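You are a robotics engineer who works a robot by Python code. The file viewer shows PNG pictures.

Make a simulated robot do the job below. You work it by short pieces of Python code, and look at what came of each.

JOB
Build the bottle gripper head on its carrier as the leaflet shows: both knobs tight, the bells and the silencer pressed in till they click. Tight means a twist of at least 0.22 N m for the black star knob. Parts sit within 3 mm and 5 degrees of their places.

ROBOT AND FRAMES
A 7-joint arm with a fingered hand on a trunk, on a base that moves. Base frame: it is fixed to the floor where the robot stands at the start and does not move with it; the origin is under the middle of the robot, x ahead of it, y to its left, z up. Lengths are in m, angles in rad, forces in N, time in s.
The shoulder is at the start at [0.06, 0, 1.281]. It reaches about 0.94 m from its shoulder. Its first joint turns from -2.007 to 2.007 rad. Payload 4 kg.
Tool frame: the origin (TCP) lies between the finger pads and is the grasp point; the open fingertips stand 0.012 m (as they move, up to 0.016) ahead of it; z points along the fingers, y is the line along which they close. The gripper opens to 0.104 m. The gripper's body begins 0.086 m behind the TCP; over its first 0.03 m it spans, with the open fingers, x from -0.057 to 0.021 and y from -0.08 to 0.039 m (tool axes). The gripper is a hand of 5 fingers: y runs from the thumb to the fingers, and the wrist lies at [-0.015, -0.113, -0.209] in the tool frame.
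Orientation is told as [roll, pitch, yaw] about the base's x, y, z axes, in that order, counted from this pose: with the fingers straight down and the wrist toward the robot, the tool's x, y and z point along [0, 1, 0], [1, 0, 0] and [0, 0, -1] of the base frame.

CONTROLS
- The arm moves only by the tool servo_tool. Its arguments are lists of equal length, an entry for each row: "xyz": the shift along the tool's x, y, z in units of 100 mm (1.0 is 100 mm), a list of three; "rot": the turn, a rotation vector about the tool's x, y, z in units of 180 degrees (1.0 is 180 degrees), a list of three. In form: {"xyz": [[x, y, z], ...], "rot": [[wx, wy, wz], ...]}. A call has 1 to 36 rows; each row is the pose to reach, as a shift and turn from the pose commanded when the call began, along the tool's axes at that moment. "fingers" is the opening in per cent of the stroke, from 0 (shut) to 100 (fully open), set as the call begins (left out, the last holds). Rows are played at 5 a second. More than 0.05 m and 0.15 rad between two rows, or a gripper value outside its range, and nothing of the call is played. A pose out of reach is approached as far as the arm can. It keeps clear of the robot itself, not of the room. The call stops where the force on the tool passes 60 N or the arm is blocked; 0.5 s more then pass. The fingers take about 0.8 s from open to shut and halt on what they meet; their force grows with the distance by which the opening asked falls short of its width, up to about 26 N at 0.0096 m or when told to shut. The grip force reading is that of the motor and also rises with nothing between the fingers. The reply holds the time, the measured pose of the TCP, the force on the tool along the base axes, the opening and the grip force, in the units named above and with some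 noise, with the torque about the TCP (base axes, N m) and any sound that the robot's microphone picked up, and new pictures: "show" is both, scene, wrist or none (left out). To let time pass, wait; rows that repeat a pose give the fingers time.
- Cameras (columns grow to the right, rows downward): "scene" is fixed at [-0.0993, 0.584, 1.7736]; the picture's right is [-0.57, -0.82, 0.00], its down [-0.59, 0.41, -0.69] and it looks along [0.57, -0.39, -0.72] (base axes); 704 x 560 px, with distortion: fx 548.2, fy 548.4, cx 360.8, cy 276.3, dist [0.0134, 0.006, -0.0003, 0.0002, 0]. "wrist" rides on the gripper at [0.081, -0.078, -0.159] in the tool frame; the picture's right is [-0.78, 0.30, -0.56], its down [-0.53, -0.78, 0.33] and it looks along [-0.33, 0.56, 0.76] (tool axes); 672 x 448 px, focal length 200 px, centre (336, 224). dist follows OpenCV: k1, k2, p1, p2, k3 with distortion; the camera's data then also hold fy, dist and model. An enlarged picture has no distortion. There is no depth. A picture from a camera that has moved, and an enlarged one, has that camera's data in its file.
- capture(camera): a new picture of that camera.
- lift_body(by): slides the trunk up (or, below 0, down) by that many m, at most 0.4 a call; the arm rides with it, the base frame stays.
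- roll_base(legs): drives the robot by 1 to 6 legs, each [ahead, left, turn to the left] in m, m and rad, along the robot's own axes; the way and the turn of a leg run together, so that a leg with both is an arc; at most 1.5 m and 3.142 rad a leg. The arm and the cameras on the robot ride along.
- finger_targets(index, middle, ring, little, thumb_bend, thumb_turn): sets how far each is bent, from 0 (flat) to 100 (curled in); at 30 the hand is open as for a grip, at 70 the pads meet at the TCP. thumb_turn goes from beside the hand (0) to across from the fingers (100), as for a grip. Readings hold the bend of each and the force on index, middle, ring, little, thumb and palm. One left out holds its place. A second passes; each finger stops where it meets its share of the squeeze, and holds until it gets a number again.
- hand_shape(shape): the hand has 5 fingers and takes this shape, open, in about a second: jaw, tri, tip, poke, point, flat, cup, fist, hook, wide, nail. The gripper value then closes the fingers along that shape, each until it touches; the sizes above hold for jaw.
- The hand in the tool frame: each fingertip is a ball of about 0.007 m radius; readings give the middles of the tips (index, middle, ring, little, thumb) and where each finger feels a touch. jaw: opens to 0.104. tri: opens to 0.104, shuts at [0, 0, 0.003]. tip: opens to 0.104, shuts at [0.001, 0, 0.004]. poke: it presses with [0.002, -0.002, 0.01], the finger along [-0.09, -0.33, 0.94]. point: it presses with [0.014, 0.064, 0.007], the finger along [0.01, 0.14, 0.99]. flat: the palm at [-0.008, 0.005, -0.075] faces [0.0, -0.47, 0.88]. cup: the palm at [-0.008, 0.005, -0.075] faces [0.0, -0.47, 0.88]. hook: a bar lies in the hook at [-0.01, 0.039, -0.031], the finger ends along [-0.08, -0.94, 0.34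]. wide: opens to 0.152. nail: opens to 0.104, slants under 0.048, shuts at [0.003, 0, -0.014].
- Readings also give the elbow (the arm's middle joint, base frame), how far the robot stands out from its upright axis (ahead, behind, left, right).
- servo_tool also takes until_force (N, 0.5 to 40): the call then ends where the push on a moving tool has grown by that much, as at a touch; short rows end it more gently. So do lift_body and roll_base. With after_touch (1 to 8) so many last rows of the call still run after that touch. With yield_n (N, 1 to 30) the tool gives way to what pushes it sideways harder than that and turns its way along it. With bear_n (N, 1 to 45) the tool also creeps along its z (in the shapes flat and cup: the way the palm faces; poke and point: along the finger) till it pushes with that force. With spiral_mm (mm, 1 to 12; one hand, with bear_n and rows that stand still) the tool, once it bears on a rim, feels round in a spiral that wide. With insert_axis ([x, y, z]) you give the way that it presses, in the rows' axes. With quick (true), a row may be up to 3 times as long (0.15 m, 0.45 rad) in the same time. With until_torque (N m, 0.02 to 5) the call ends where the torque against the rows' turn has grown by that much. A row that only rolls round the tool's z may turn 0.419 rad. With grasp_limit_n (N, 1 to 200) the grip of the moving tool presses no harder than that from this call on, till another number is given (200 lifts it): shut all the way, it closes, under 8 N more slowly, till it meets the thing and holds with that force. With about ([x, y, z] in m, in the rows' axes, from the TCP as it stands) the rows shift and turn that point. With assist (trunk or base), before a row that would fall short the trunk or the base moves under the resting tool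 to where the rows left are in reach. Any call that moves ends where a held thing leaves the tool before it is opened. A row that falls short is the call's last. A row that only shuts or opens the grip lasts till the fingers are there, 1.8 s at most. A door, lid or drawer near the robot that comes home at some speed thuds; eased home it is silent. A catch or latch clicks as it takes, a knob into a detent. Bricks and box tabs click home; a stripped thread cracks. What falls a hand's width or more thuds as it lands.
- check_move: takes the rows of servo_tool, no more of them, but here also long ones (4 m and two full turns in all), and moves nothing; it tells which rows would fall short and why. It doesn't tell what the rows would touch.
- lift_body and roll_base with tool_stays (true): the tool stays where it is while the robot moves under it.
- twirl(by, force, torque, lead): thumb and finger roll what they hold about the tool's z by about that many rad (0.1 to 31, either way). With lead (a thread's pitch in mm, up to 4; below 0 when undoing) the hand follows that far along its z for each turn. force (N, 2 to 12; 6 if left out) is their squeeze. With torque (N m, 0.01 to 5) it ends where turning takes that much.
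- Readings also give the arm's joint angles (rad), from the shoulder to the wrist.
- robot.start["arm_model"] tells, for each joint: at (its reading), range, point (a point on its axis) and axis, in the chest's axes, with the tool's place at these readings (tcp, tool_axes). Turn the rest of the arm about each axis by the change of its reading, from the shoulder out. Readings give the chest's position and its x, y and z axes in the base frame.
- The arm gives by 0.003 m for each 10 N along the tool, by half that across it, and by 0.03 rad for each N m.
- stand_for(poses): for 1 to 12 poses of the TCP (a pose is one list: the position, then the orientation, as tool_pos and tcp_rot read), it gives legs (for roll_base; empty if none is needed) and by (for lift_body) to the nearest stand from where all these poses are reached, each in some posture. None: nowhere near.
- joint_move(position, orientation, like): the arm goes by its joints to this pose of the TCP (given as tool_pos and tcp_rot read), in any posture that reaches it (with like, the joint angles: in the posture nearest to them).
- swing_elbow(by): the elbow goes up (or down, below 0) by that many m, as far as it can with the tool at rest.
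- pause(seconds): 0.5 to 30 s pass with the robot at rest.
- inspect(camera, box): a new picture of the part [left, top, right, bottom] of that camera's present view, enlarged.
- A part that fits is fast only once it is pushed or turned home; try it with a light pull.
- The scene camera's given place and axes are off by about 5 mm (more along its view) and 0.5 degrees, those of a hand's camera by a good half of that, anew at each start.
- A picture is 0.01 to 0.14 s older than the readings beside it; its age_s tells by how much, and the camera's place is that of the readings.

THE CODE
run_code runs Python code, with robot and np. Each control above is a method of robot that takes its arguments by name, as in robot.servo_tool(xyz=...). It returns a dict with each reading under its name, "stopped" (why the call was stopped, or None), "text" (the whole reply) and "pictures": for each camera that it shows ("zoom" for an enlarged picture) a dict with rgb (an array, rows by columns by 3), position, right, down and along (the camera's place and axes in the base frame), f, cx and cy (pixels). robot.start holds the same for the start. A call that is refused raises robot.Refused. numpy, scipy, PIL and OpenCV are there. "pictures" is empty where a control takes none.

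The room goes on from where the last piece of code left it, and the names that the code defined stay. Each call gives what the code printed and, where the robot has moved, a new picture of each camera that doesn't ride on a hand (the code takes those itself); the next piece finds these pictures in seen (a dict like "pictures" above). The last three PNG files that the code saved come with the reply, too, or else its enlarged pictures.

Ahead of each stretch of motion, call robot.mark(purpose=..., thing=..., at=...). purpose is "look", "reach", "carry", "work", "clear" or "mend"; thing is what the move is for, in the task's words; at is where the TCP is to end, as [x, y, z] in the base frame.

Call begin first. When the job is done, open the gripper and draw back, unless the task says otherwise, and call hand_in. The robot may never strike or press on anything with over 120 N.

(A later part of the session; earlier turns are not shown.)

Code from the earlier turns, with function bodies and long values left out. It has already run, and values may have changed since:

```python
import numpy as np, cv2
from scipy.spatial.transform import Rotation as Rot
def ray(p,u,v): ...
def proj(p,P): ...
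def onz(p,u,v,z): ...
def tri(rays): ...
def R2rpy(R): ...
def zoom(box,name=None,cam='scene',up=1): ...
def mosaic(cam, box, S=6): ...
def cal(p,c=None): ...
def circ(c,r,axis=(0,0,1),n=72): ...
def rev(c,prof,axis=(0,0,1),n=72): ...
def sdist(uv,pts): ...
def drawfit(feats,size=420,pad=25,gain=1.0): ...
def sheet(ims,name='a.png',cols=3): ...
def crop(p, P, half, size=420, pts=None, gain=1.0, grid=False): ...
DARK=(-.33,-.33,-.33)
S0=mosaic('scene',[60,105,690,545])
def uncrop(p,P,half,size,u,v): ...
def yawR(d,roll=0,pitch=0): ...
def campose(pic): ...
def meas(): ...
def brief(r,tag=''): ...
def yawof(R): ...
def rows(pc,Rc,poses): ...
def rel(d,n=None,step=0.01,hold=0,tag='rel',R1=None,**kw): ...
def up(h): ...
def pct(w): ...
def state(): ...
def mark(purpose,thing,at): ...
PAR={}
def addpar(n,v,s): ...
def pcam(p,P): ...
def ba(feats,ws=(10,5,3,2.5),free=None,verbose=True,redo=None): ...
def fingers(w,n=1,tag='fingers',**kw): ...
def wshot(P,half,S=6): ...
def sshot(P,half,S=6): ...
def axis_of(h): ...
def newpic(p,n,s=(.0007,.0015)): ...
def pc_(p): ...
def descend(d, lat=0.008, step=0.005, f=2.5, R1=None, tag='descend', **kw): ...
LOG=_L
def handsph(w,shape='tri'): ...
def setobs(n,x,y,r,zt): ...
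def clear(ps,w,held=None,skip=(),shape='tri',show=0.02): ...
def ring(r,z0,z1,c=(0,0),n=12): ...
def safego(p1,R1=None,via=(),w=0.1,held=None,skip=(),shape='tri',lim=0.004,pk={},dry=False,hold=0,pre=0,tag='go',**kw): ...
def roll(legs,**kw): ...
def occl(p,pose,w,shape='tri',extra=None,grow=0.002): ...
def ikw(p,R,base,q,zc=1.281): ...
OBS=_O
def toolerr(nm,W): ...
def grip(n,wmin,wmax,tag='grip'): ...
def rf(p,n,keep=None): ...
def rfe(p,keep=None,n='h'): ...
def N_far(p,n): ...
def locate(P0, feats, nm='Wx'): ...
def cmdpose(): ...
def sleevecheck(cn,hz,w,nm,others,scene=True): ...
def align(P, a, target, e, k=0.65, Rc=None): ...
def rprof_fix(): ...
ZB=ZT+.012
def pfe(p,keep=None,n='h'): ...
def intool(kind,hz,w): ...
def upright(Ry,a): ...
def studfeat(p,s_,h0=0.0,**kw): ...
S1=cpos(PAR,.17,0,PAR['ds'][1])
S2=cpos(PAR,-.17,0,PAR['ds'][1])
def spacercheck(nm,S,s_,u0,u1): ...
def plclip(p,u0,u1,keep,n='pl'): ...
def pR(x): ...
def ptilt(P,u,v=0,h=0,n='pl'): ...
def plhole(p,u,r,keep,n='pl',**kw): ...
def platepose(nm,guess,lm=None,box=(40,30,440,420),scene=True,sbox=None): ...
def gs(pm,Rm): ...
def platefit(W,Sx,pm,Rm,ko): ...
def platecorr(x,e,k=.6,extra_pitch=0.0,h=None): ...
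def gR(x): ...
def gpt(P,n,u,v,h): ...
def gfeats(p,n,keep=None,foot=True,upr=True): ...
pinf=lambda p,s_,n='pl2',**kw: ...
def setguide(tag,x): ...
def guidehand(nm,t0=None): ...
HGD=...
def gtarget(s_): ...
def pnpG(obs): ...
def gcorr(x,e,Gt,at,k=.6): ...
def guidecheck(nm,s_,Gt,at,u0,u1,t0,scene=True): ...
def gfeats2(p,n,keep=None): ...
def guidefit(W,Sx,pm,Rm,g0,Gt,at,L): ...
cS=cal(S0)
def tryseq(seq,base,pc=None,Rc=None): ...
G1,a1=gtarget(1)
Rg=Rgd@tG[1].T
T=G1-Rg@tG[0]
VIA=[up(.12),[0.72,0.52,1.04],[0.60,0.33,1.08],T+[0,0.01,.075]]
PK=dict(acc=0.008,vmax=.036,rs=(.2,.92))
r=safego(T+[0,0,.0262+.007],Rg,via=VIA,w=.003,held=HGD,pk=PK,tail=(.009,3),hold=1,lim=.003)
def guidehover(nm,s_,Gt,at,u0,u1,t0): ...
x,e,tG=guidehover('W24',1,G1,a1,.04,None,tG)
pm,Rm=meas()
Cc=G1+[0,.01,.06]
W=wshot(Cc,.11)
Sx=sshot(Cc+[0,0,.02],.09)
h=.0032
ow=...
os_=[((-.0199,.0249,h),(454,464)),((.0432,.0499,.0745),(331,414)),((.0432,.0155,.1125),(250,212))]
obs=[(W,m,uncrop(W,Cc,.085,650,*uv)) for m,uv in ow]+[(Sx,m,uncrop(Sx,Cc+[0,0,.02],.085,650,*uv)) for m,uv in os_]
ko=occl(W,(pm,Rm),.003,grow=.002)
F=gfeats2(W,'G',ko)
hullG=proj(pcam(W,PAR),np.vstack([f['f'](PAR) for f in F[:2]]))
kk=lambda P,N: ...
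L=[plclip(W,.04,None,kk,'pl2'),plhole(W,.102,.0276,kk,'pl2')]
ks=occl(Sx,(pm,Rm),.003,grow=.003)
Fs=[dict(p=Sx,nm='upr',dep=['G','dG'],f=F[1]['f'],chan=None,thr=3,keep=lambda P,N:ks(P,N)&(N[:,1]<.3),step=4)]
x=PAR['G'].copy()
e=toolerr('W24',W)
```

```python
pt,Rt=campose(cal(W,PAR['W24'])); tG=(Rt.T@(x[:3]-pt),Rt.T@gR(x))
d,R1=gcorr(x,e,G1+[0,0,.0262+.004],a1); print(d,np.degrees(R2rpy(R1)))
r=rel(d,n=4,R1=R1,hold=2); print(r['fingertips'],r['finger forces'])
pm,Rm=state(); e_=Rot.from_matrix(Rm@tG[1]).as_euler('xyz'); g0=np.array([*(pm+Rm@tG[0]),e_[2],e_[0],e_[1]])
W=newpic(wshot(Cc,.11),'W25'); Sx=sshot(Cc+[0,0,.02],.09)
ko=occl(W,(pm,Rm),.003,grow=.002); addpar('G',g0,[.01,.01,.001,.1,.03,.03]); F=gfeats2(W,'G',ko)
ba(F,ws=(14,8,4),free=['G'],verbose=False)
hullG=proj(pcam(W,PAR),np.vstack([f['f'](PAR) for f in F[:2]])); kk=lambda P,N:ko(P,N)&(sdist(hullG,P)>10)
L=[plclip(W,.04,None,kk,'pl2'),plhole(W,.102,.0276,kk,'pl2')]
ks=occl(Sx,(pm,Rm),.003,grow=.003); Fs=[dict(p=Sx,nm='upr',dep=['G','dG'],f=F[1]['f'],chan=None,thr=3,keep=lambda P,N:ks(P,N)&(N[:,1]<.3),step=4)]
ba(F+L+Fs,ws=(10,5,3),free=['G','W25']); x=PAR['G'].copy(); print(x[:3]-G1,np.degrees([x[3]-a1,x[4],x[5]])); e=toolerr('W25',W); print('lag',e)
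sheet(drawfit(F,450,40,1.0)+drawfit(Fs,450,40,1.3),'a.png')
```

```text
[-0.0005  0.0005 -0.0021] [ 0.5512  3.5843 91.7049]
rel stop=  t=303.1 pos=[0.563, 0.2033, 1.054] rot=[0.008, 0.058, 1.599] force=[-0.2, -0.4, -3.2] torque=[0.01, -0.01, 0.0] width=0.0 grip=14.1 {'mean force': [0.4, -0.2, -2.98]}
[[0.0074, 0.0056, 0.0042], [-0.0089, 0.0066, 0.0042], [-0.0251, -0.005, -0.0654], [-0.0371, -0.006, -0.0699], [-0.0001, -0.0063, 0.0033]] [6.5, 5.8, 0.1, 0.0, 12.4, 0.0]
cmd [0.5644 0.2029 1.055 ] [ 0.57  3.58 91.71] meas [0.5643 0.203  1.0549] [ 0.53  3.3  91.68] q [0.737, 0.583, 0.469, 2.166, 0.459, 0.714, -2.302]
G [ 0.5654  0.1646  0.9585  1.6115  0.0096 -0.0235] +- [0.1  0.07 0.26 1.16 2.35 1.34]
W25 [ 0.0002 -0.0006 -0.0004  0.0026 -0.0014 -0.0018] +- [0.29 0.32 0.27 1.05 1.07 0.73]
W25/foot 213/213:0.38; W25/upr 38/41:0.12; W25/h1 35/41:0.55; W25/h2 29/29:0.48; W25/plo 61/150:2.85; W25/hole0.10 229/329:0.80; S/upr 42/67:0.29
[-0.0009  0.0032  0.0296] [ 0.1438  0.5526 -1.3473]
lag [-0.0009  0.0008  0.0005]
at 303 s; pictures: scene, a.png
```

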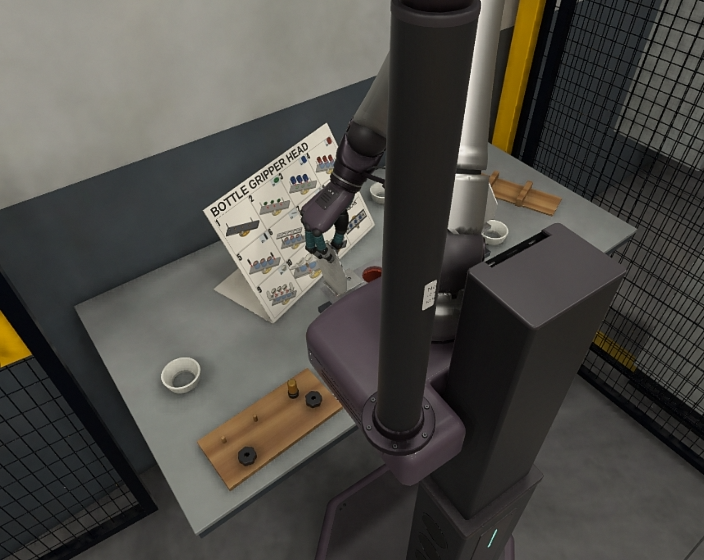

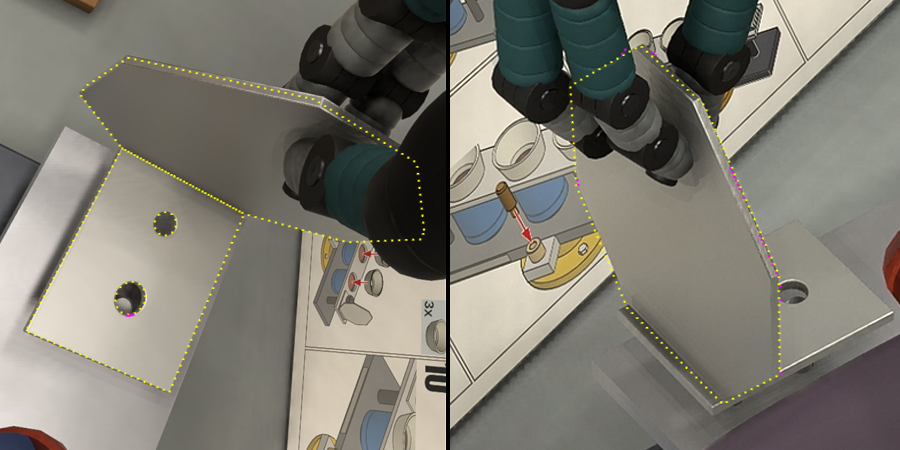

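```python
ba(F+L,ws=(12,6,3),free=['G','W25']); x=PAR['G'].copy(); print(x[:3]-G1,np.degrees([x[3]-a1,x[4],x[5]])); e=toolerr('W25',W); print('lag',e)
pts=np.vstack([circ(S1,.003,n=24),circ(S1-[0,0,.0018],.004,n=24),circ(gpt(PAR,'G',0,0,.0032),.0049,n=30),circ(gpt(PAR,'G',0,0,0),.0047,n=30)])
sheet([crop(pc_(W),S1+[0,0,.004],.012,400,pts,1.5)],'a.png')
```

```text
G [ 0.5652  0.1646  0.9584  1.6131  0.0056 -0.0223] +- [0.11 0.08 0.32 1.49 3.83 3.28]
W25 [-0.0001 -0.0008 -0.0005  0.0034 -0.002  -0.0043] +- [0.38 0.35 0.31 1.18 1.2  0.98]
W25/foot 207/213:0.36; W25/upr 38/41:0.06; W25/h1 35/41:0.49; W25/h2 29/29:0.45; W25/plo 56/150:1.34; W25/hole0.10 212/329:0.92
[-0.0011  0.0032  0.0295] [ 0.2325  0.3218 -1.2787]
lag [-0.0013  0.0008  0.0005]
at 303 s; pictures: a.png
```

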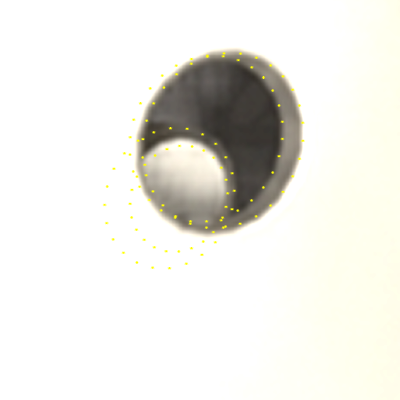

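```python
pc,Rc=LOG[-1][3:5]
ps=[(pc+d_,Rc) for d_ in np.array([[.0005,-.0015,-.0003],[.001,-.0028,-.0008],[.001,-.0028,-.002]]+[[.001,-.0028,-z] for z in np.arange(.004,.034,.003)])]
r=brief(robot.servo_tool(**rows(pc,Rc,ps),until_force=5))
pm,Rm=state(); Cc=G1+[0,.01,.02]; Wx=wshot(Cc,.06); Sx=sshot(Cc,.07)
sheet([crop(Wx,Cc,.05,450,gain=1.0),crop(Sx,Cc,.06,450,gain=1.4)],'a.png')
```

```text
stop=  t=306.2 pos=[0.5639, 0.1998, 1.0242] rot=[0.008, 0.058, 1.601] force=[-0.4, 1.2, -0.1] torque=[0.04, 0.0, -0.02] width=0.0 grip=13.7 
cmd [0.5653 0.2    1.024 ] [ 0.56  3.58 91.71] meas [0.5645 0.2004 1.0253] [ 0.36  3.21 91.77] q [0.733, 0.686, 0.456, 2.152, 0.442, 0.639, -2.337]
at 306 s; pictures: scene, a.png
```

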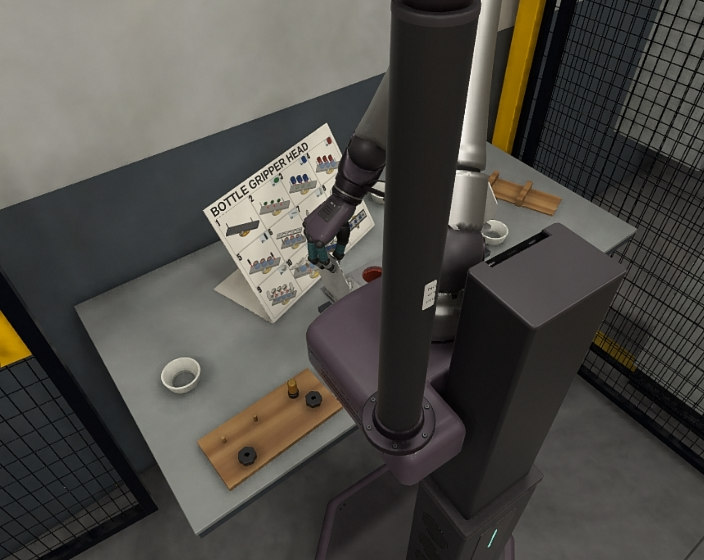

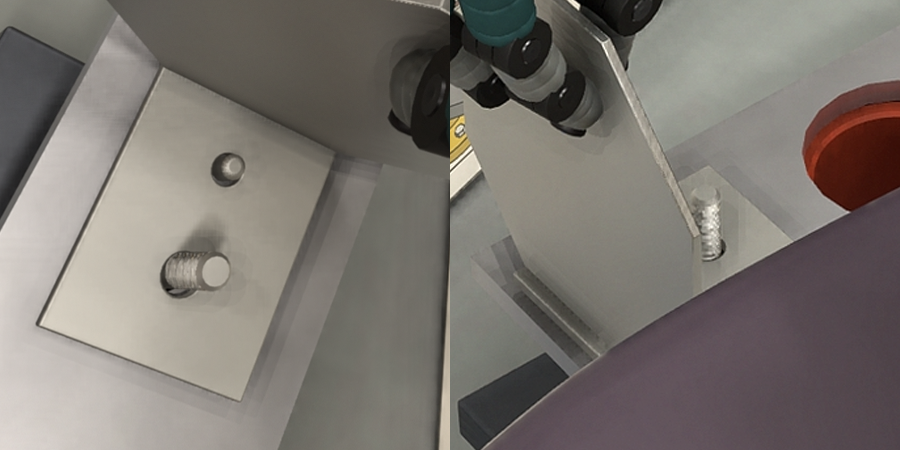

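```python
mark('clear','end guide',pm)
fingers(0.03)
pm,Rm=state()
W=newpic(wshot(G1+[0,.01,.04],.11),'W26'); ko=occl(W,(pm,Rm),.03,grow=.002)
addpar('GB',[*G1,a1,0,0],[.003,.003,.002,.1,.03,.03]); F=gfeats2(W,'GB',ko)
hullG=proj(pcam(W,PAR),np.vstack([f['f'](PAR) for f in F[:2]])); kk=lambda P,N:ko(P,N)&(sdist(hullG,P)>10)
L=[plclip(W,.04,None,kk,'pl2'),plhole(W,.102,.0276,kk,'pl2')]
ba(F+L,ws=(10,5,3),free=['GB','W26']); x=PAR['GB']; print(x[:3]-G1,np.degrees([x[3]-a1,x[4],x[5]])); setguide('GB',x)
base0=np.array([0.213,0.209]); pc,Rc=LOG[-1][3:5]
K1=np.array([.436,.335,.835]);K2=np.array([.403,.497,.835])
for base in ((0.17,0.04),(0.213,0.209)):
    seq=[(pc+[0,0,.06],90),([0.52,0.33,1.05],40),(K2+[0,0,.1],0 if base[1]<.1 else -55),(K2,0 if base[1]<.1 else -55),([.5,.3,1.1],0),(S1+[0,0,.1],3),(S1,3),(S1+[0,0,.1],3),(K1+[0,0,.1],-70),(K1,-70),([.5,.1,1.1],-110),(S2+[0,0,.1],-150),(S2,-177),(S2,-195)]
    print(base,tryseq(seq[:7],base,pc,Rc),'|',tryseq(seq[1:2]+seq[8:],base,pc,Rc))
lz=zoom([338,166,352,180])
sheet([cv2.resize(lz['rgb'],(500,400)),crop(S0,K1,.03,400,gain=3),crop(S0,K2,.03,400,gain=3)],'a.png')
```

```text
fingers stop=  t=307.9 pos=[0.5652, 0.1993, 1.0245] rot=[0.009, 0.059, 1.602] force=[0.0, 0.3, 0.9] torque=[-0.01, 0.01, -0.02] width=0.0308 grip=0.0 {'mean force': [-0.25, 0.42, -0.09]}
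   tips [[0.0096, 0.0215, 0.0049], [-0.0091, 0.0216, 0.0043], [-0.0249, -0.0071, -0.0562], [-0.0373, -0.0076, -0.062], [0.0002, -0.0233, 0.0037]] [0.0, 0.0, 0.0, 0.0, 0.1, 0.0]
cmd [0.5653 0.2001 1.0239] [ 0.56  3.58 91.71] meas [0.565  0.1994 1.0249] [ 0.46  3.32 91.71] q [0.733, 0.688, 0.454, 2.15, 0.44, 0.639, -2.335]
GB [ 0.5673  0.1611  0.9289  1.6401 -0.0046 -0.0062] +- [0.09 0.06 0.3  1.6  4.48 4.44]
W26 [-0.0004  0.      0.0009  0.0009  0.0003 -0.0001] +- [0.35 0.28 0.23 1.16 1.14 0.83]
W26/foot 168/214:0.28; W26/upr 20/21:0.16; W26/h1 16/41:1.24; W26/h2 14/29:1.27; W26/plo 142/161:0.15; W26/hole0.10 287/365:0.47
[ 0.0009 -0.0003 -0.    ] [ 1.7782 -0.2616 -0.3535]
(0.17, 0.04) every row is in reach | would fall short: row 4 (row 4: the arm would meet the robot's body; short by 0.275 m and 4.276 rad; another posture of the arm reaches the last pose; with assist the robot looks for a place from which the rows are in reach)
(0.213, 0.209) would fall short: row 3, 4, 5, 6, 7 (row 3: joint 4 at its end (1 is at the shoulder); short by 0.215 m and 1.518 rad; another posture of the arm reaches the last pose; with assist the robot looks for a place from which the rows are in reach) | would fall short: row 2, 3, 4 (row 2: joint 4 at its end (1 is at the shoulder); short by 0.135 m and 1.815 rad; another posture of the arm reaches the last pose; with assist the robot looks for a place from which the rows are in reach)
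at 308 s; pictures: scene, a.png
```

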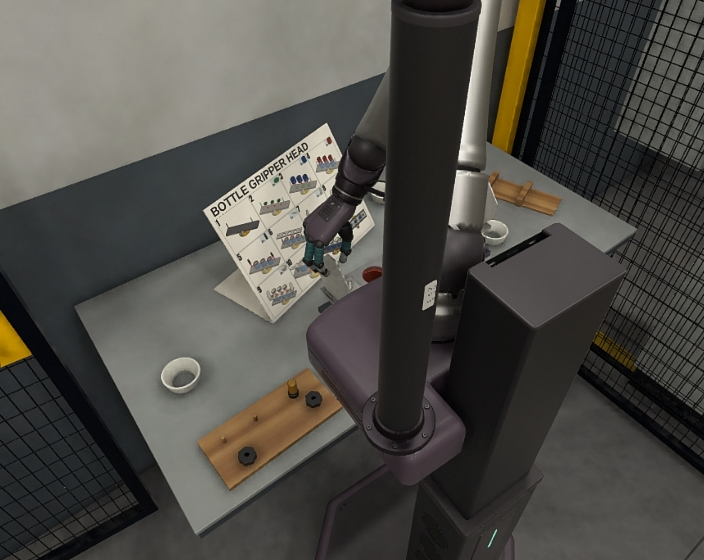

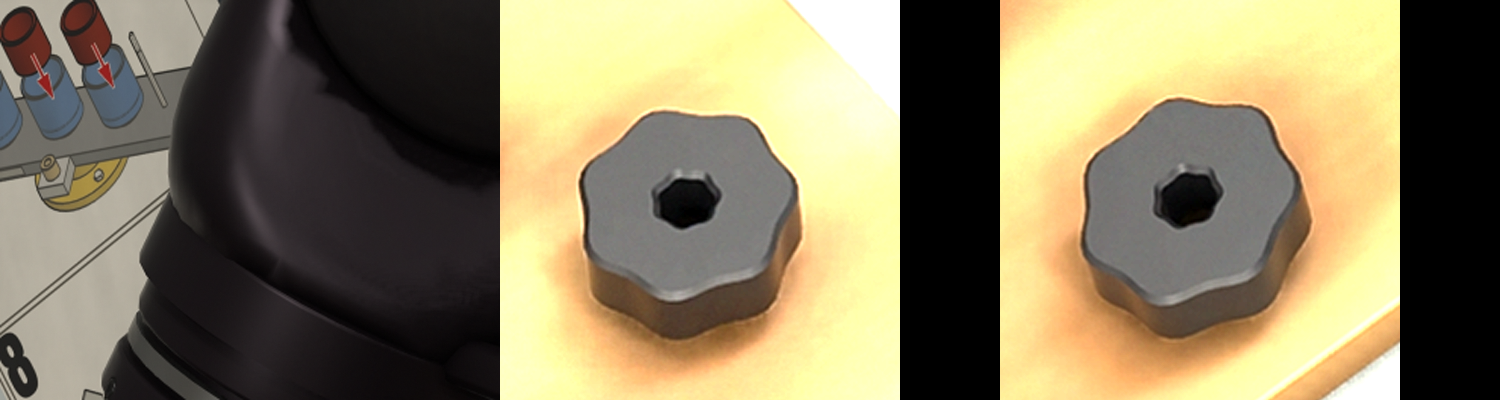

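```python
q=np.array([.5,1.2,.5,2.0,.5,-.6,-.6])
for y in (-60,-90,-120,-150,-177,-195):
    q,er=ikw(S2+[0,0,.02],yawR(y),(0.17,0.04,0),q); print(y,q.round(2),round(er,4))
setobs('sil',.4795,.359,.011,.858)
K1=onz(cS,505*3+(208.5-210)/3,588*3+(183.5-210)/3,.835); K2=onz(cS,372*3+(207.5-210)/3,701*3+(187.5-210)/3,.835); print(K1,K2)
setobs('k1',*K1[:2],.018,.837);setobs('k2',*K2[:2],.018,.837)
mark('reach','star knob',K1-[0,0,.003])
r=safego([0.53,0.49,1.0],yawR(0),via=[up(.07),[0.56,0.33,1.08]],w=.03,pk=dict(acc=0.013,rs=(.15,1)))
b=r['robot x, y, heading']
r=roll([[0.17-b[0],0.04-b[1],0]])
r=brief(robot.hand_shape(shape='tip'))
Rg=yawR(-35)
r=safego(K1+[0,0,.035],Rg,via=[K1+[0.005,0,.11]],w=.10,pk=dict(acc=0.012),tail=(.008,2),fingers=pct(.05))
print(r['fingertips'],r['bend'])
pm,Rm=state()
WK=newpic(mosaic('wrist',(150,90,400,360)),'WK'); Sx=sshot(K1+[0,0,.02],.07)
sheet([crop(WK,K1+[0.01,0.005,0],.05,600,gain=1.5),crop(Sx,K1+[0,0,.02],.06,600,gain=1.5)],'a.png')
```

```text
-60 [ 0.78  0.84  0.38  2.17  0.92 -0.71 -0.52] 0.0
-90 [ 0.65  0.87  0.39  2.04  1.5  -0.88 -0.48] 0.0001
-120 [ 0.63  0.95  0.44  1.84  1.92 -1.09 -0.39] 0.0
-150 [ 0.67  1.03  0.48  1.64  2.22 -1.28 -0.22] 0.0
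-177 [ 0.76  1.1   0.54  1.49  2.43 -1.4   0.02] 0.0001
-195 [ 0.84  1.15  0.6   1.42  2.53 -1.44  0.21] 0.0002
[0.4372 0.3365 0.835 ] [0.4043 0.4983 0.835 ]
17 rows; clearance {'GB3': (0.016, 0, 5), 'GB4': (0.012, 0, 5), 'GB5': (0.009, 0, 5), 'GB6': (0.008, 0, 5), 'GB7': (0.008, 0, 5), 'GB8': (0.01, 0, 0), 'GB9': (0.009, 0, 0), 'GB10': (0.009, 0, 0), 'GB11': (0.011, 0, 0), 'GB12': (0.014, 0, 0), 'GB13': (0.018, 0, 0)} | every row is in reach
go stop=  t=312.7 pos=[0.5306, 0.4898, 0.9999] rot=[-0.003, 0.003, 0.002] force=[-0.2, 0.2, -0.7] torque=[-0.02, 0.0, 0.0] width=0.0304 grip=0.0 
   elbow [0.6183, 0.222, 1.3433] q [-0.042, 1.405, 1.206, 2.222, 0.993, -1.616, -0.812]
roll stop=  t=314.6 pos=[0.4898, 0.3193, 1.0001] rot=[-0.003, 0.003, 0.003] force=[-0.1, -0.6, -0.9] torque=[0.01, -0.01, 0.01] width=0.0304 grip=0.1 
   base [0.1748, 0.0444, -0.005] chest [0.1743, 0.0394, 1.2847] elbow [0.5759, 0.0514, 1.3439]
 stop=  t=315.5 pos=[0.4898, 0.3194, 0.9999] rot=[-0.003, 0.003, 0.003] force=[0.7, 0.5, 0.3] torque=[0.03, 0.0, 0.0] width=0.0976 grip=0.2 
11 rows; clearance {} | every row is in reach
go stop=  t=318.4 pos=[0.437, 0.3366, 0.8709] rot=[-0.003, -0.002, -0.61] force=[0.1, -0.9, 0.7] torque=[-0.02, 0.02, 0.0] width=0.0498 grip=0.1 
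   elbow [0.5518, 0.1816, 1.2583] q [-0.422, 1.644, 0.981, 1.861, 1.21, -1.677, -0.136]
[[0.0, 0.0322, 0.0045], [-0.009, -0.0039, -0.0472], [-0.025, -0.0066, -0.0556], [-0.0359, -0.0078, -0.0619], [0.0003, -0.0331, 0.003]] [51.0, 93.0, 95.0, 96.0, 50.0, 100.0]
cmd [0.4372 0.3366 0.8699] [  0.02   0.   -35.  ] meas [0.437  0.3372 0.8707] [ -0.21  -0.22 -35.03] q [-0.422, 1.644, 0.981, 1.861, 1.21, -1.677, -0.136]
at 318 s; pictures: scene, a.png
```

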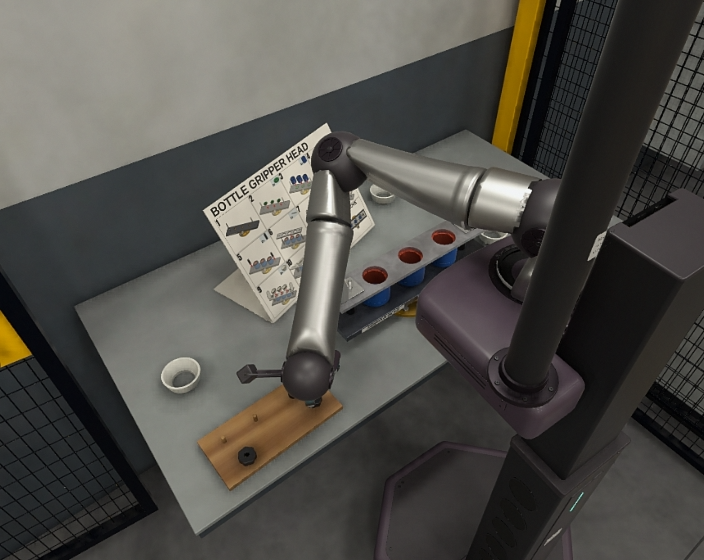

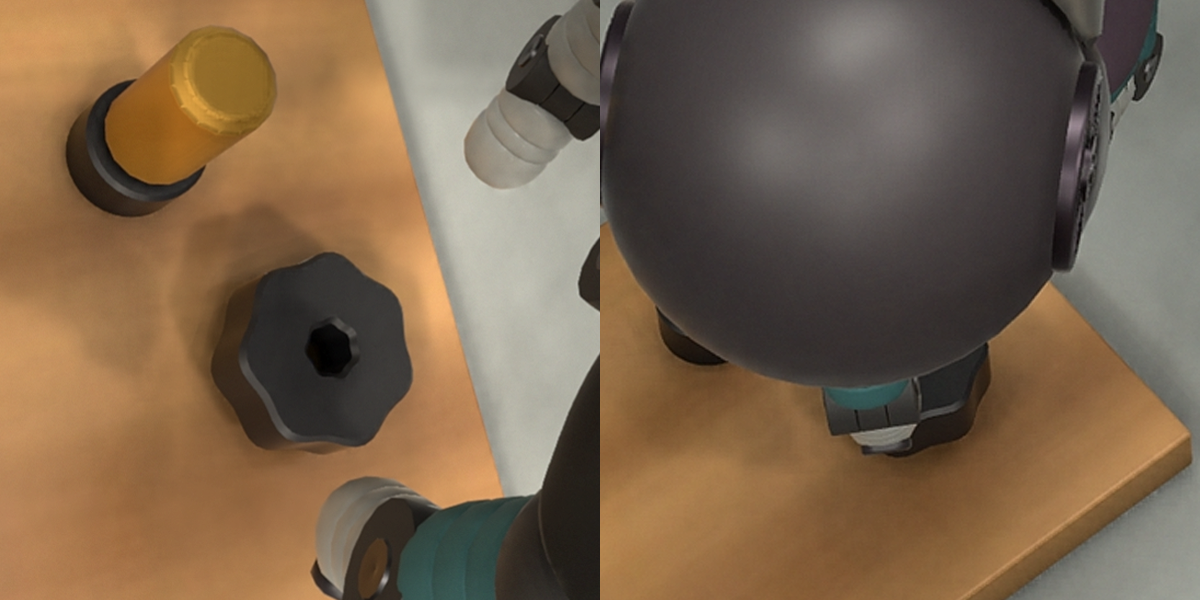

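```python
addpar('dk',[.017,.001,.012],[.002,.0005,.004])
def star(P,n,hs):
    x=P[n]; R_,a,th=P['dk']; t=np.arange(84)*2*np.pi/84; ax=axis_of(x); Q=Rot.from_rotvec(np.cross([0,0,1.],ax)).as_matrix(); out=[]
    for e_,h in hs:
        r=R_-a+a*np.cos(7*t)-e_; out.append(x[:3]+np.c_[r*np.cos(t+x[5]),r*np.sin(t+x[5]),np.full(84,h)]@Q.T)
    return np.vstack(out)
def kfeats(p,n,keep=None,chan=DARK):
    f=lambda P:star(P,n,[(.0007,0),(0,-.0007),(0,-P['dk'][2]+.0007),(.0007,-P['dk'][2])])
    def kp(Pp,N):
        x=PAR[n]; lob=np.vstack([star(PAR,n,[(0,h)])[np.r_[0:84:12,1:84:12,11:84:12]] for h in np.linspace(-.0005,-PAR['dk'][2]+.0005,12)])
        uv=proj(pcam(p,PAR),lob); m=np.linalg.norm(Pp[:,None]-uv[None],axis=2).min(1)<3.0
        return m if keep is None else m&keep(Pp,N)
    return [dict(p=p,nm='knob',f=f,dep=[n,'dk'],chan=chan,thr=2,keep=kp,step=2)]
Pk=tri([ray(cS,505*3+(208-210)/3,588*3+(181-210)/3),ray(pcam(WK,PAR),*uncrop(WK,K1+[0.01,0.005,0],.05,600,333,347))]); print(Pk)
lobe=onz(pcam(WK,PAR),*uncrop(WK,K1+[0.01,0.005,0],.05,600,328,253),Pk[0][2])-Pk[0]; print(lobe,np.linalg.norm(lobe))
addpar('k1',[*Pk[0],0,0,np.arctan2(lobe[1],lobe[0])],[.01,.01,.01,.001,.001,.5])
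addpar('sil',[.4795,.359,ZB,0,0],[.01,.01,.001,.001,.001]); addpar('dsil',[.009,.014,.043,.011,.011],[.001,.003,.003,.001,.003])
def sfeats(p,n,keep=None): return [dict(p=p,nm='sil',f=lambda P:rev(P[n][:3],[(P['dsil'][0],P['dsil'][1]),(P['dsil'][0],P['dsil'][2]-.002),(P['dsil'][0]-.002,P['dsil'][2])],axis_of(P[n])),dep=[n,'dsil'],chan=None,thr=2,keep=keep,step=3)]
def holder(p): return [dict(p=p,nm='hold',f=lambda P:rev(P['sil'][:3],[(P['dsil'][3],0),(P['dsil'][3],P['dsil'][4]-.0007),(P['dsil'][3]-.0007,P['dsil'][4])]),dep=['sil','dsil'],chan=DARK,thr=3,step=3,keep=lambda P,N:N@N_far(p,'sil')<.3)]
F=kfeats(WK,'k1')+kfeats(S0,'k1')+sfeats(WK,'sil')+sfeats(S0,'sil')+holder(WK)+holder(S0)
ba(F,ws=(10,6,4,3),free=['k1','dk','sil','dsil','WK']); e=toolerr('WK',WK); print('lag',e)
sheet(drawfit([F[0],F[2],F[4]],500,15,1.5)+drawfit([F[1],F[3],F[5]],500,15,1.5),'a.png')
```

```text
(array([0.4388, 0.3357, 0.8329]), [0.00014443152729942137, 0.0001444315272993324])
[ 0.0161 -0.0024  0.    ] 0.016285879765137876
k1 [ 0.439   0.3358  0.8321  0.     -0.     -0.2314] +- [0.34 0.18 0.61 0.99 1.   6.77]
dk [0.0169 0.001  0.0128] +- [0.05 0.15 0.21]
sil [ 0.4792  0.3597  0.8139 -0.0003 -0.    ] +- [0.4  0.16 0.66 0.9  0.89]
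dsil [0.0089 0.0138 0.0432 0.011  0.0112] +- [0.03 0.17 0.17 0.04 0.59]
WK [-0.0004 -0.0002 -0.0002 -0.0003 -0.0001 -0.0005] +- [0.36 0.3  0.54 1.23 1.24 1.11]
WK/knob 104/109:0.25; S/knob 79/79:0.12; WK/sil 152/153:0.23; S/sil 81/83:0.12; WK/hold 82/85:0.08; S/hold 47/47:0.06
lag [-0.      0.0011  0.0008]
at 318 s; pictures: a.png
```

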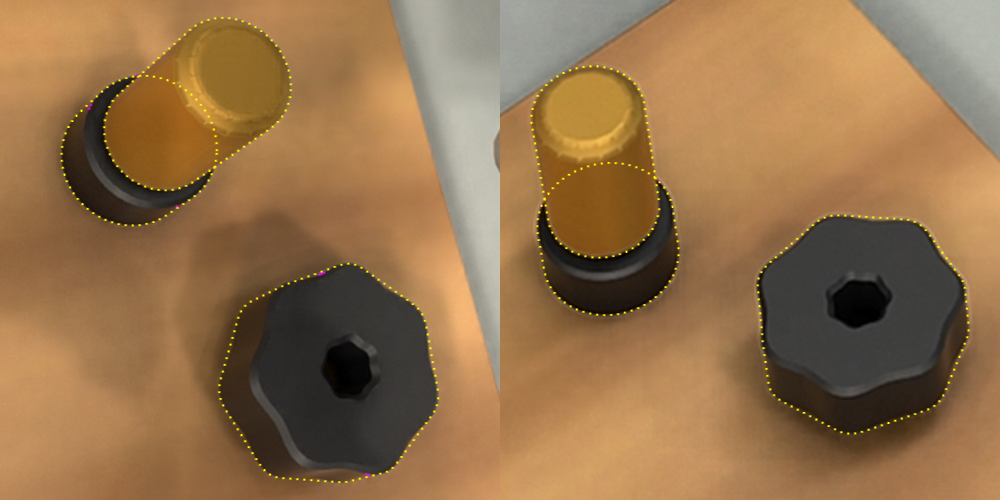

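```python
pc,Rc=LOG[-1][3:5]; HK=-.0027
T=PAR['k1'][:3]-Rc@[0.0002,-.0003,HK]; d=T-pc-0.4*e; print(d)
r=descend(d,lat=.015,step=.008,f=None)
grip(6,.022,.036)
def knobhand(nm,t0,ph):
    pm,Rm=state(); c=pm+Rm@t0; W=newpic(wshot(c-[0,0,.01],.05),nm); ko=occl(W,(pm,Rm),.028,'tip',grow=-.001)
    addpar('K',[*c,0,0,ph],[.005,.005,.001,.1,.1,.5])
    return W,ko,pm,Rm
_h=handsph
def handsph(w,shape='tri'):
    if shape!='tip': return _h(w,shape)
    S=_h(w,'tri'); S[:5,0]=[0,0.001,.003,.006,.009]; S[5:10]=[(-.009,-.004,-.047,.009),(-.01,.012,-.032,.011),(-.011,.03,-.04,.012),(-.011,.03,-.06,.012),(-.009,.03,-.075,.014)]; return S
W,ko,pm,Rm=knobhand('Wx',np.array([.0002,-.0003,HK]),PAR['k1'][5])
def khole(p,n): return dict(p=p,nm='khole',dep=[n],f=lambda P:circ(P[n][:3]-axis_of(P[n])*.0008,.0038,axis_of(P[n])),chan=DARK,thr=1,step=2,keep=lambda P,N:N@N_far(p,n)>0)
F=kfeats(W,'K',ko); ba(F,ws=(12,8,4,3),free=['K']); x=PAR['K']; tK=Rm.T@(x[:3]-pm); aK=Rm.T@axis_of(x); print('in tool',tK,aK,np.degrees(x[5])-yawof(Rm))
sheet(drawfit(F,450,50,1.7),'a.png')
```

```text
[ 0.0019 -0.0015 -0.0408]
descend stop=  t=320.1 pos=[0.4395, 0.3345, 0.8299] rot=[-0.003, -0.002, -0.61] force=[-0.1, 0.5, 0.6] torque=[0.0, 0.03, -0.02] width=0.0498 grip=0.0 
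grip stop=  t=321.8 pos=[0.4394, 0.3346, 0.8297] rot=[-0.003, -0.002, -0.61] force=[0.4, 0.0, 0.9] torque=[0.02, 0.0, -0.01] width=0.0276 grip=6.0 {'mean force': [-0.02, 0.06, 0.04]}
   tips [[0.0001, 0.0207, 0.0044], [-0.0082, -0.0049, -0.0515], [-0.0244, -0.007, -0.0589], [-0.0366, -0.0079, -0.0649], [0.0, -0.0221, 0.0029]] [5.3, 0.0, 0.0, 0.1, 5.2, 0.0]
   touch [[-0.0002, 0.0158, 0.0035], None, None, None, [0.0, -0.0173, 0.0028]]
cmd [0.4392 0.3351 0.8289] [  0.02   0.   -35.  ] meas [0.4389 0.3355 0.8301] [ -0.15  -0.13 -35.13] q [-0.445, 1.71, 0.915, 1.789, 1.152, -1.618, -0.127]
K [ 0.4385  0.3361  0.8329  0.0193 -0.0235 -0.2301] +- [ 0.15  0.43  0.83  8.64 15.62  7.29]
Wx/knob 52/53:0.14
in tool [ 0.0003 -0.0007 -0.0028] [-0.0107  0.0316 -0.9994] 21.946687131573515
at 322 s; pictures: scene, a.png
```

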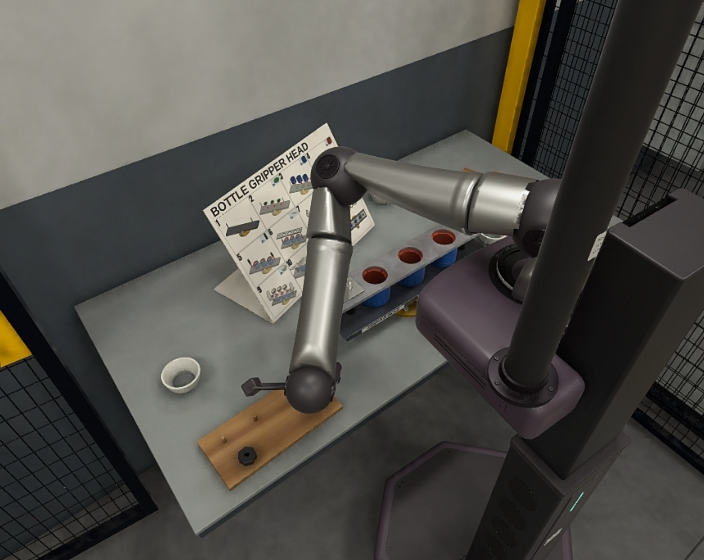

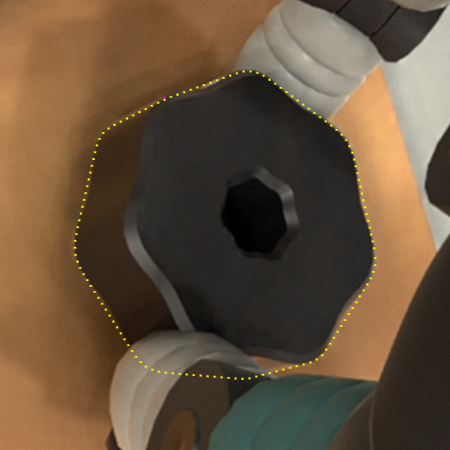

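```python
OBS.pop('k1'); HKN=np.array([[0,0,.003,.017]])
Rg=yawR(3); T=S1+[0,0,.0183]-Rg@tK
print('working pose',clear([(T-[0,0,.023],Rg)],.036,shape='tip',skip=['s1']+['pl%d'%i for i in range(10)],show=.016))
mark('carry','star knob',T)
r=safego(T+[0,0,.005],Rg,via=[up(.12),[0.52,0.29,1.09],[0.566,0.16,1.12],T+[0,0,.06]],w=.028,shape='tip',held=HKN,pk=dict(acc=0.010,vmax=.04),tail=(.009,3),lim=.003)
print(r['fingertips'],r['finger forces'])
def knobhover(nm,S,s_,gn,ph):
    pm,Rm=state(); c=pm+Rm@tK; W=newpic(wshot(c-[0,0,.02],.075),nm); ko=occl(W,(pm,Rm),.028,'tip',grow=-.001)
    kk=occl(W,(pm,Rm),.028,'tip',extra=HKN,grow=.003)
    L=gfeats2(W,gn,kk); L=[L[0],L[1],studfeat(W,s_,.076,keep=kk,chan=None,thr=2)]
    ba(L,ws=(14,8,4,3),free=[nm])
    addpar('K',[*c,0,0,np.radians(yawof(Rm)+ph)],[.005,.005,.0007,.1,.1,.5]); F=kfeats(W,'K',ko); ba(F,ws=(14,8,4,3),free=['K']); x=PAR['K'].copy()
    print('wrist: bottom-stud',x[:3]-axis_of(x)*.0183-S,x[3:5]); e=toolerr(nm,W); print('lag',e)
    Sx=sshot(c,.05)
    sheet(drawfit(F+L[2:],500,60,1.5)+[crop(Sx,c-[0,0,.01],.04,500,gain=1.8)],'a.png'); return x,e,W,F,Sx
x,e,W,F,Sx=knobhover('W27',S1,1,'GB',22)
```

```text
working pose {}
21 rows; clearance {'s1': (-0.001, 20, 37), 'sil': (0.018, 1, 37), 'GB12': (0.018, 20, 13), 'GB13': (0.018, 20, 13)} | every row is in reach
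Traceback (most recent call last):
  File "code112", line 6, in <module>
    r=safego(T+[0,0,.005],Rg,via=[up(.12),[0.52,0.29,1.09],[0.566,0.16,1.12],T+[0,0,.06]],w=.028,shape='tip',held=HKN,pk=dict(acc=0.010,vmax=.04),tail=(.009,3),lim=.003)
Exception: path not safe
at 322 s; pictures: scene
```

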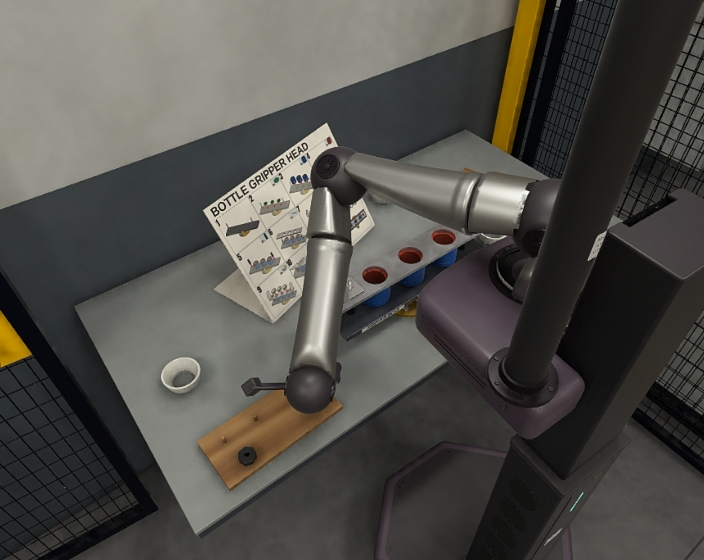

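```python
HKC=np.vstack([ring(.017,-.003,.010),[[0,0,.010,.0056]]])
r=safego(T+[0,0,.005],Rg,via=[up(.12),[0.52,0.29,1.09],[0.566,0.16,1.12],T+[0,0,.06]],w=.028,shape='tip',held=HKC,pk=dict(acc=0.010,vmax=.04),tail=(.009,3),lim=.003)
print(r['fingertips'],r['finger forces'])
def knobhover(nm,S,s_,gn,ph):
    pm,Rm=state(); c=pm+Rm@tK; W=newpic(wshot(c-[0,0,.02],.075),nm); ko=occl(W,(pm,Rm),.028,'tip',grow=-.001)
    kk=occl(W,(pm,Rm),.028,'tip',extra=HKN,grow=.003)
    L=gfeats2(W,gn,kk); L=[L[0],L[1],studfeat(W,s_,.076,keep=kk,chan=None,thr=2)]
    ba(L,ws=(14,8,4,3),free=[nm])
    addpar('K',[*c,0,0,np.radians(yawof(Rm)+ph)],[.005,.005,.0007,.1,.1,.5]); F=kfeats(W,'K',ko); ba(F,ws=(14,8,4,3),free=['K']); x=PAR['K'].copy()
    print('wrist: bottom-stud',x[:3]-axis_of(x)*.0183-S,x[3:5]); e=toolerr(nm,W); print('lag',e)
    Sx=sshot(c,.05)
    sheet(drawfit(F+L[2:],500,60,1.5)+[crop(Sx,c-[0,0,.01],.04,500,gain=1.8)],'a.png'); return x,e,W,F,Sx
x,e,W,F,Sx=knobhover('W27',S1,1,'GB',22)
```

```text
21 rows; clearance {'s1': (0.004, 20, 61), 'sil': (0.018, 1, 50), 'GB12': (0.018, 20, 13), 'GB13': (0.018, 20, 13)} | every row is in reach
go stop=  t=327.1 pos=[0.5672, 0.1607, 0.9755] rot=[0.001, 0.004, 0.049] force=[0.2, 0.8, 0.2] torque=[0.02, 0.02, -0.01] width=0.0273 grip=6.3 
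   elbow [0.5101, -0.1549, 1.3638] q [0.6, 1.349, 1.037, 2.368, 0.656, -1.237, -1.129]
[[0.0003, 0.0189, 0.0034], [-0.0085, -0.0034, -0.0587], [-0.025, -0.005, -0.0649], [-0.037, -0.006, -0.071], [0.0, -0.0221, 0.0029]] [5.2, 0.0, 0.0, 0.0, 5.2, 0.0]
cmd [0.5671 0.161  0.9759] [ 0.02 -0.    3.  ] meas [0.5667 0.1606 0.9767] [-0.1   0.2   2.66] q [0.6, 1.349, 1.037, 2.368, 0.656, -1.237, -1.129]
W27 [-0.0012  0.0008  0.0024  0.0034 -0.0003 -0.0001] +- [0.1  0.15 0.27 0.53 0.58 0.85]
W27/foot 46/47:0.19; W27/upr 45/90:0.95; W27/stud 18/21:0.29
K [0.5663 0.1625 0.9792 0.3682 0.1847 0.1269] +- [ 0.31  0.24  0.67 20.75  8.22  8.33]
W27/knob 49/60:0.11
wrist: bottom-stud [-0.0063 -0.0019  0.0071] [0.3682 0.1847]
lag [ 0.0005 -0.0004 -0.002 ]
at 327 s; pictures: scene, a.png
```

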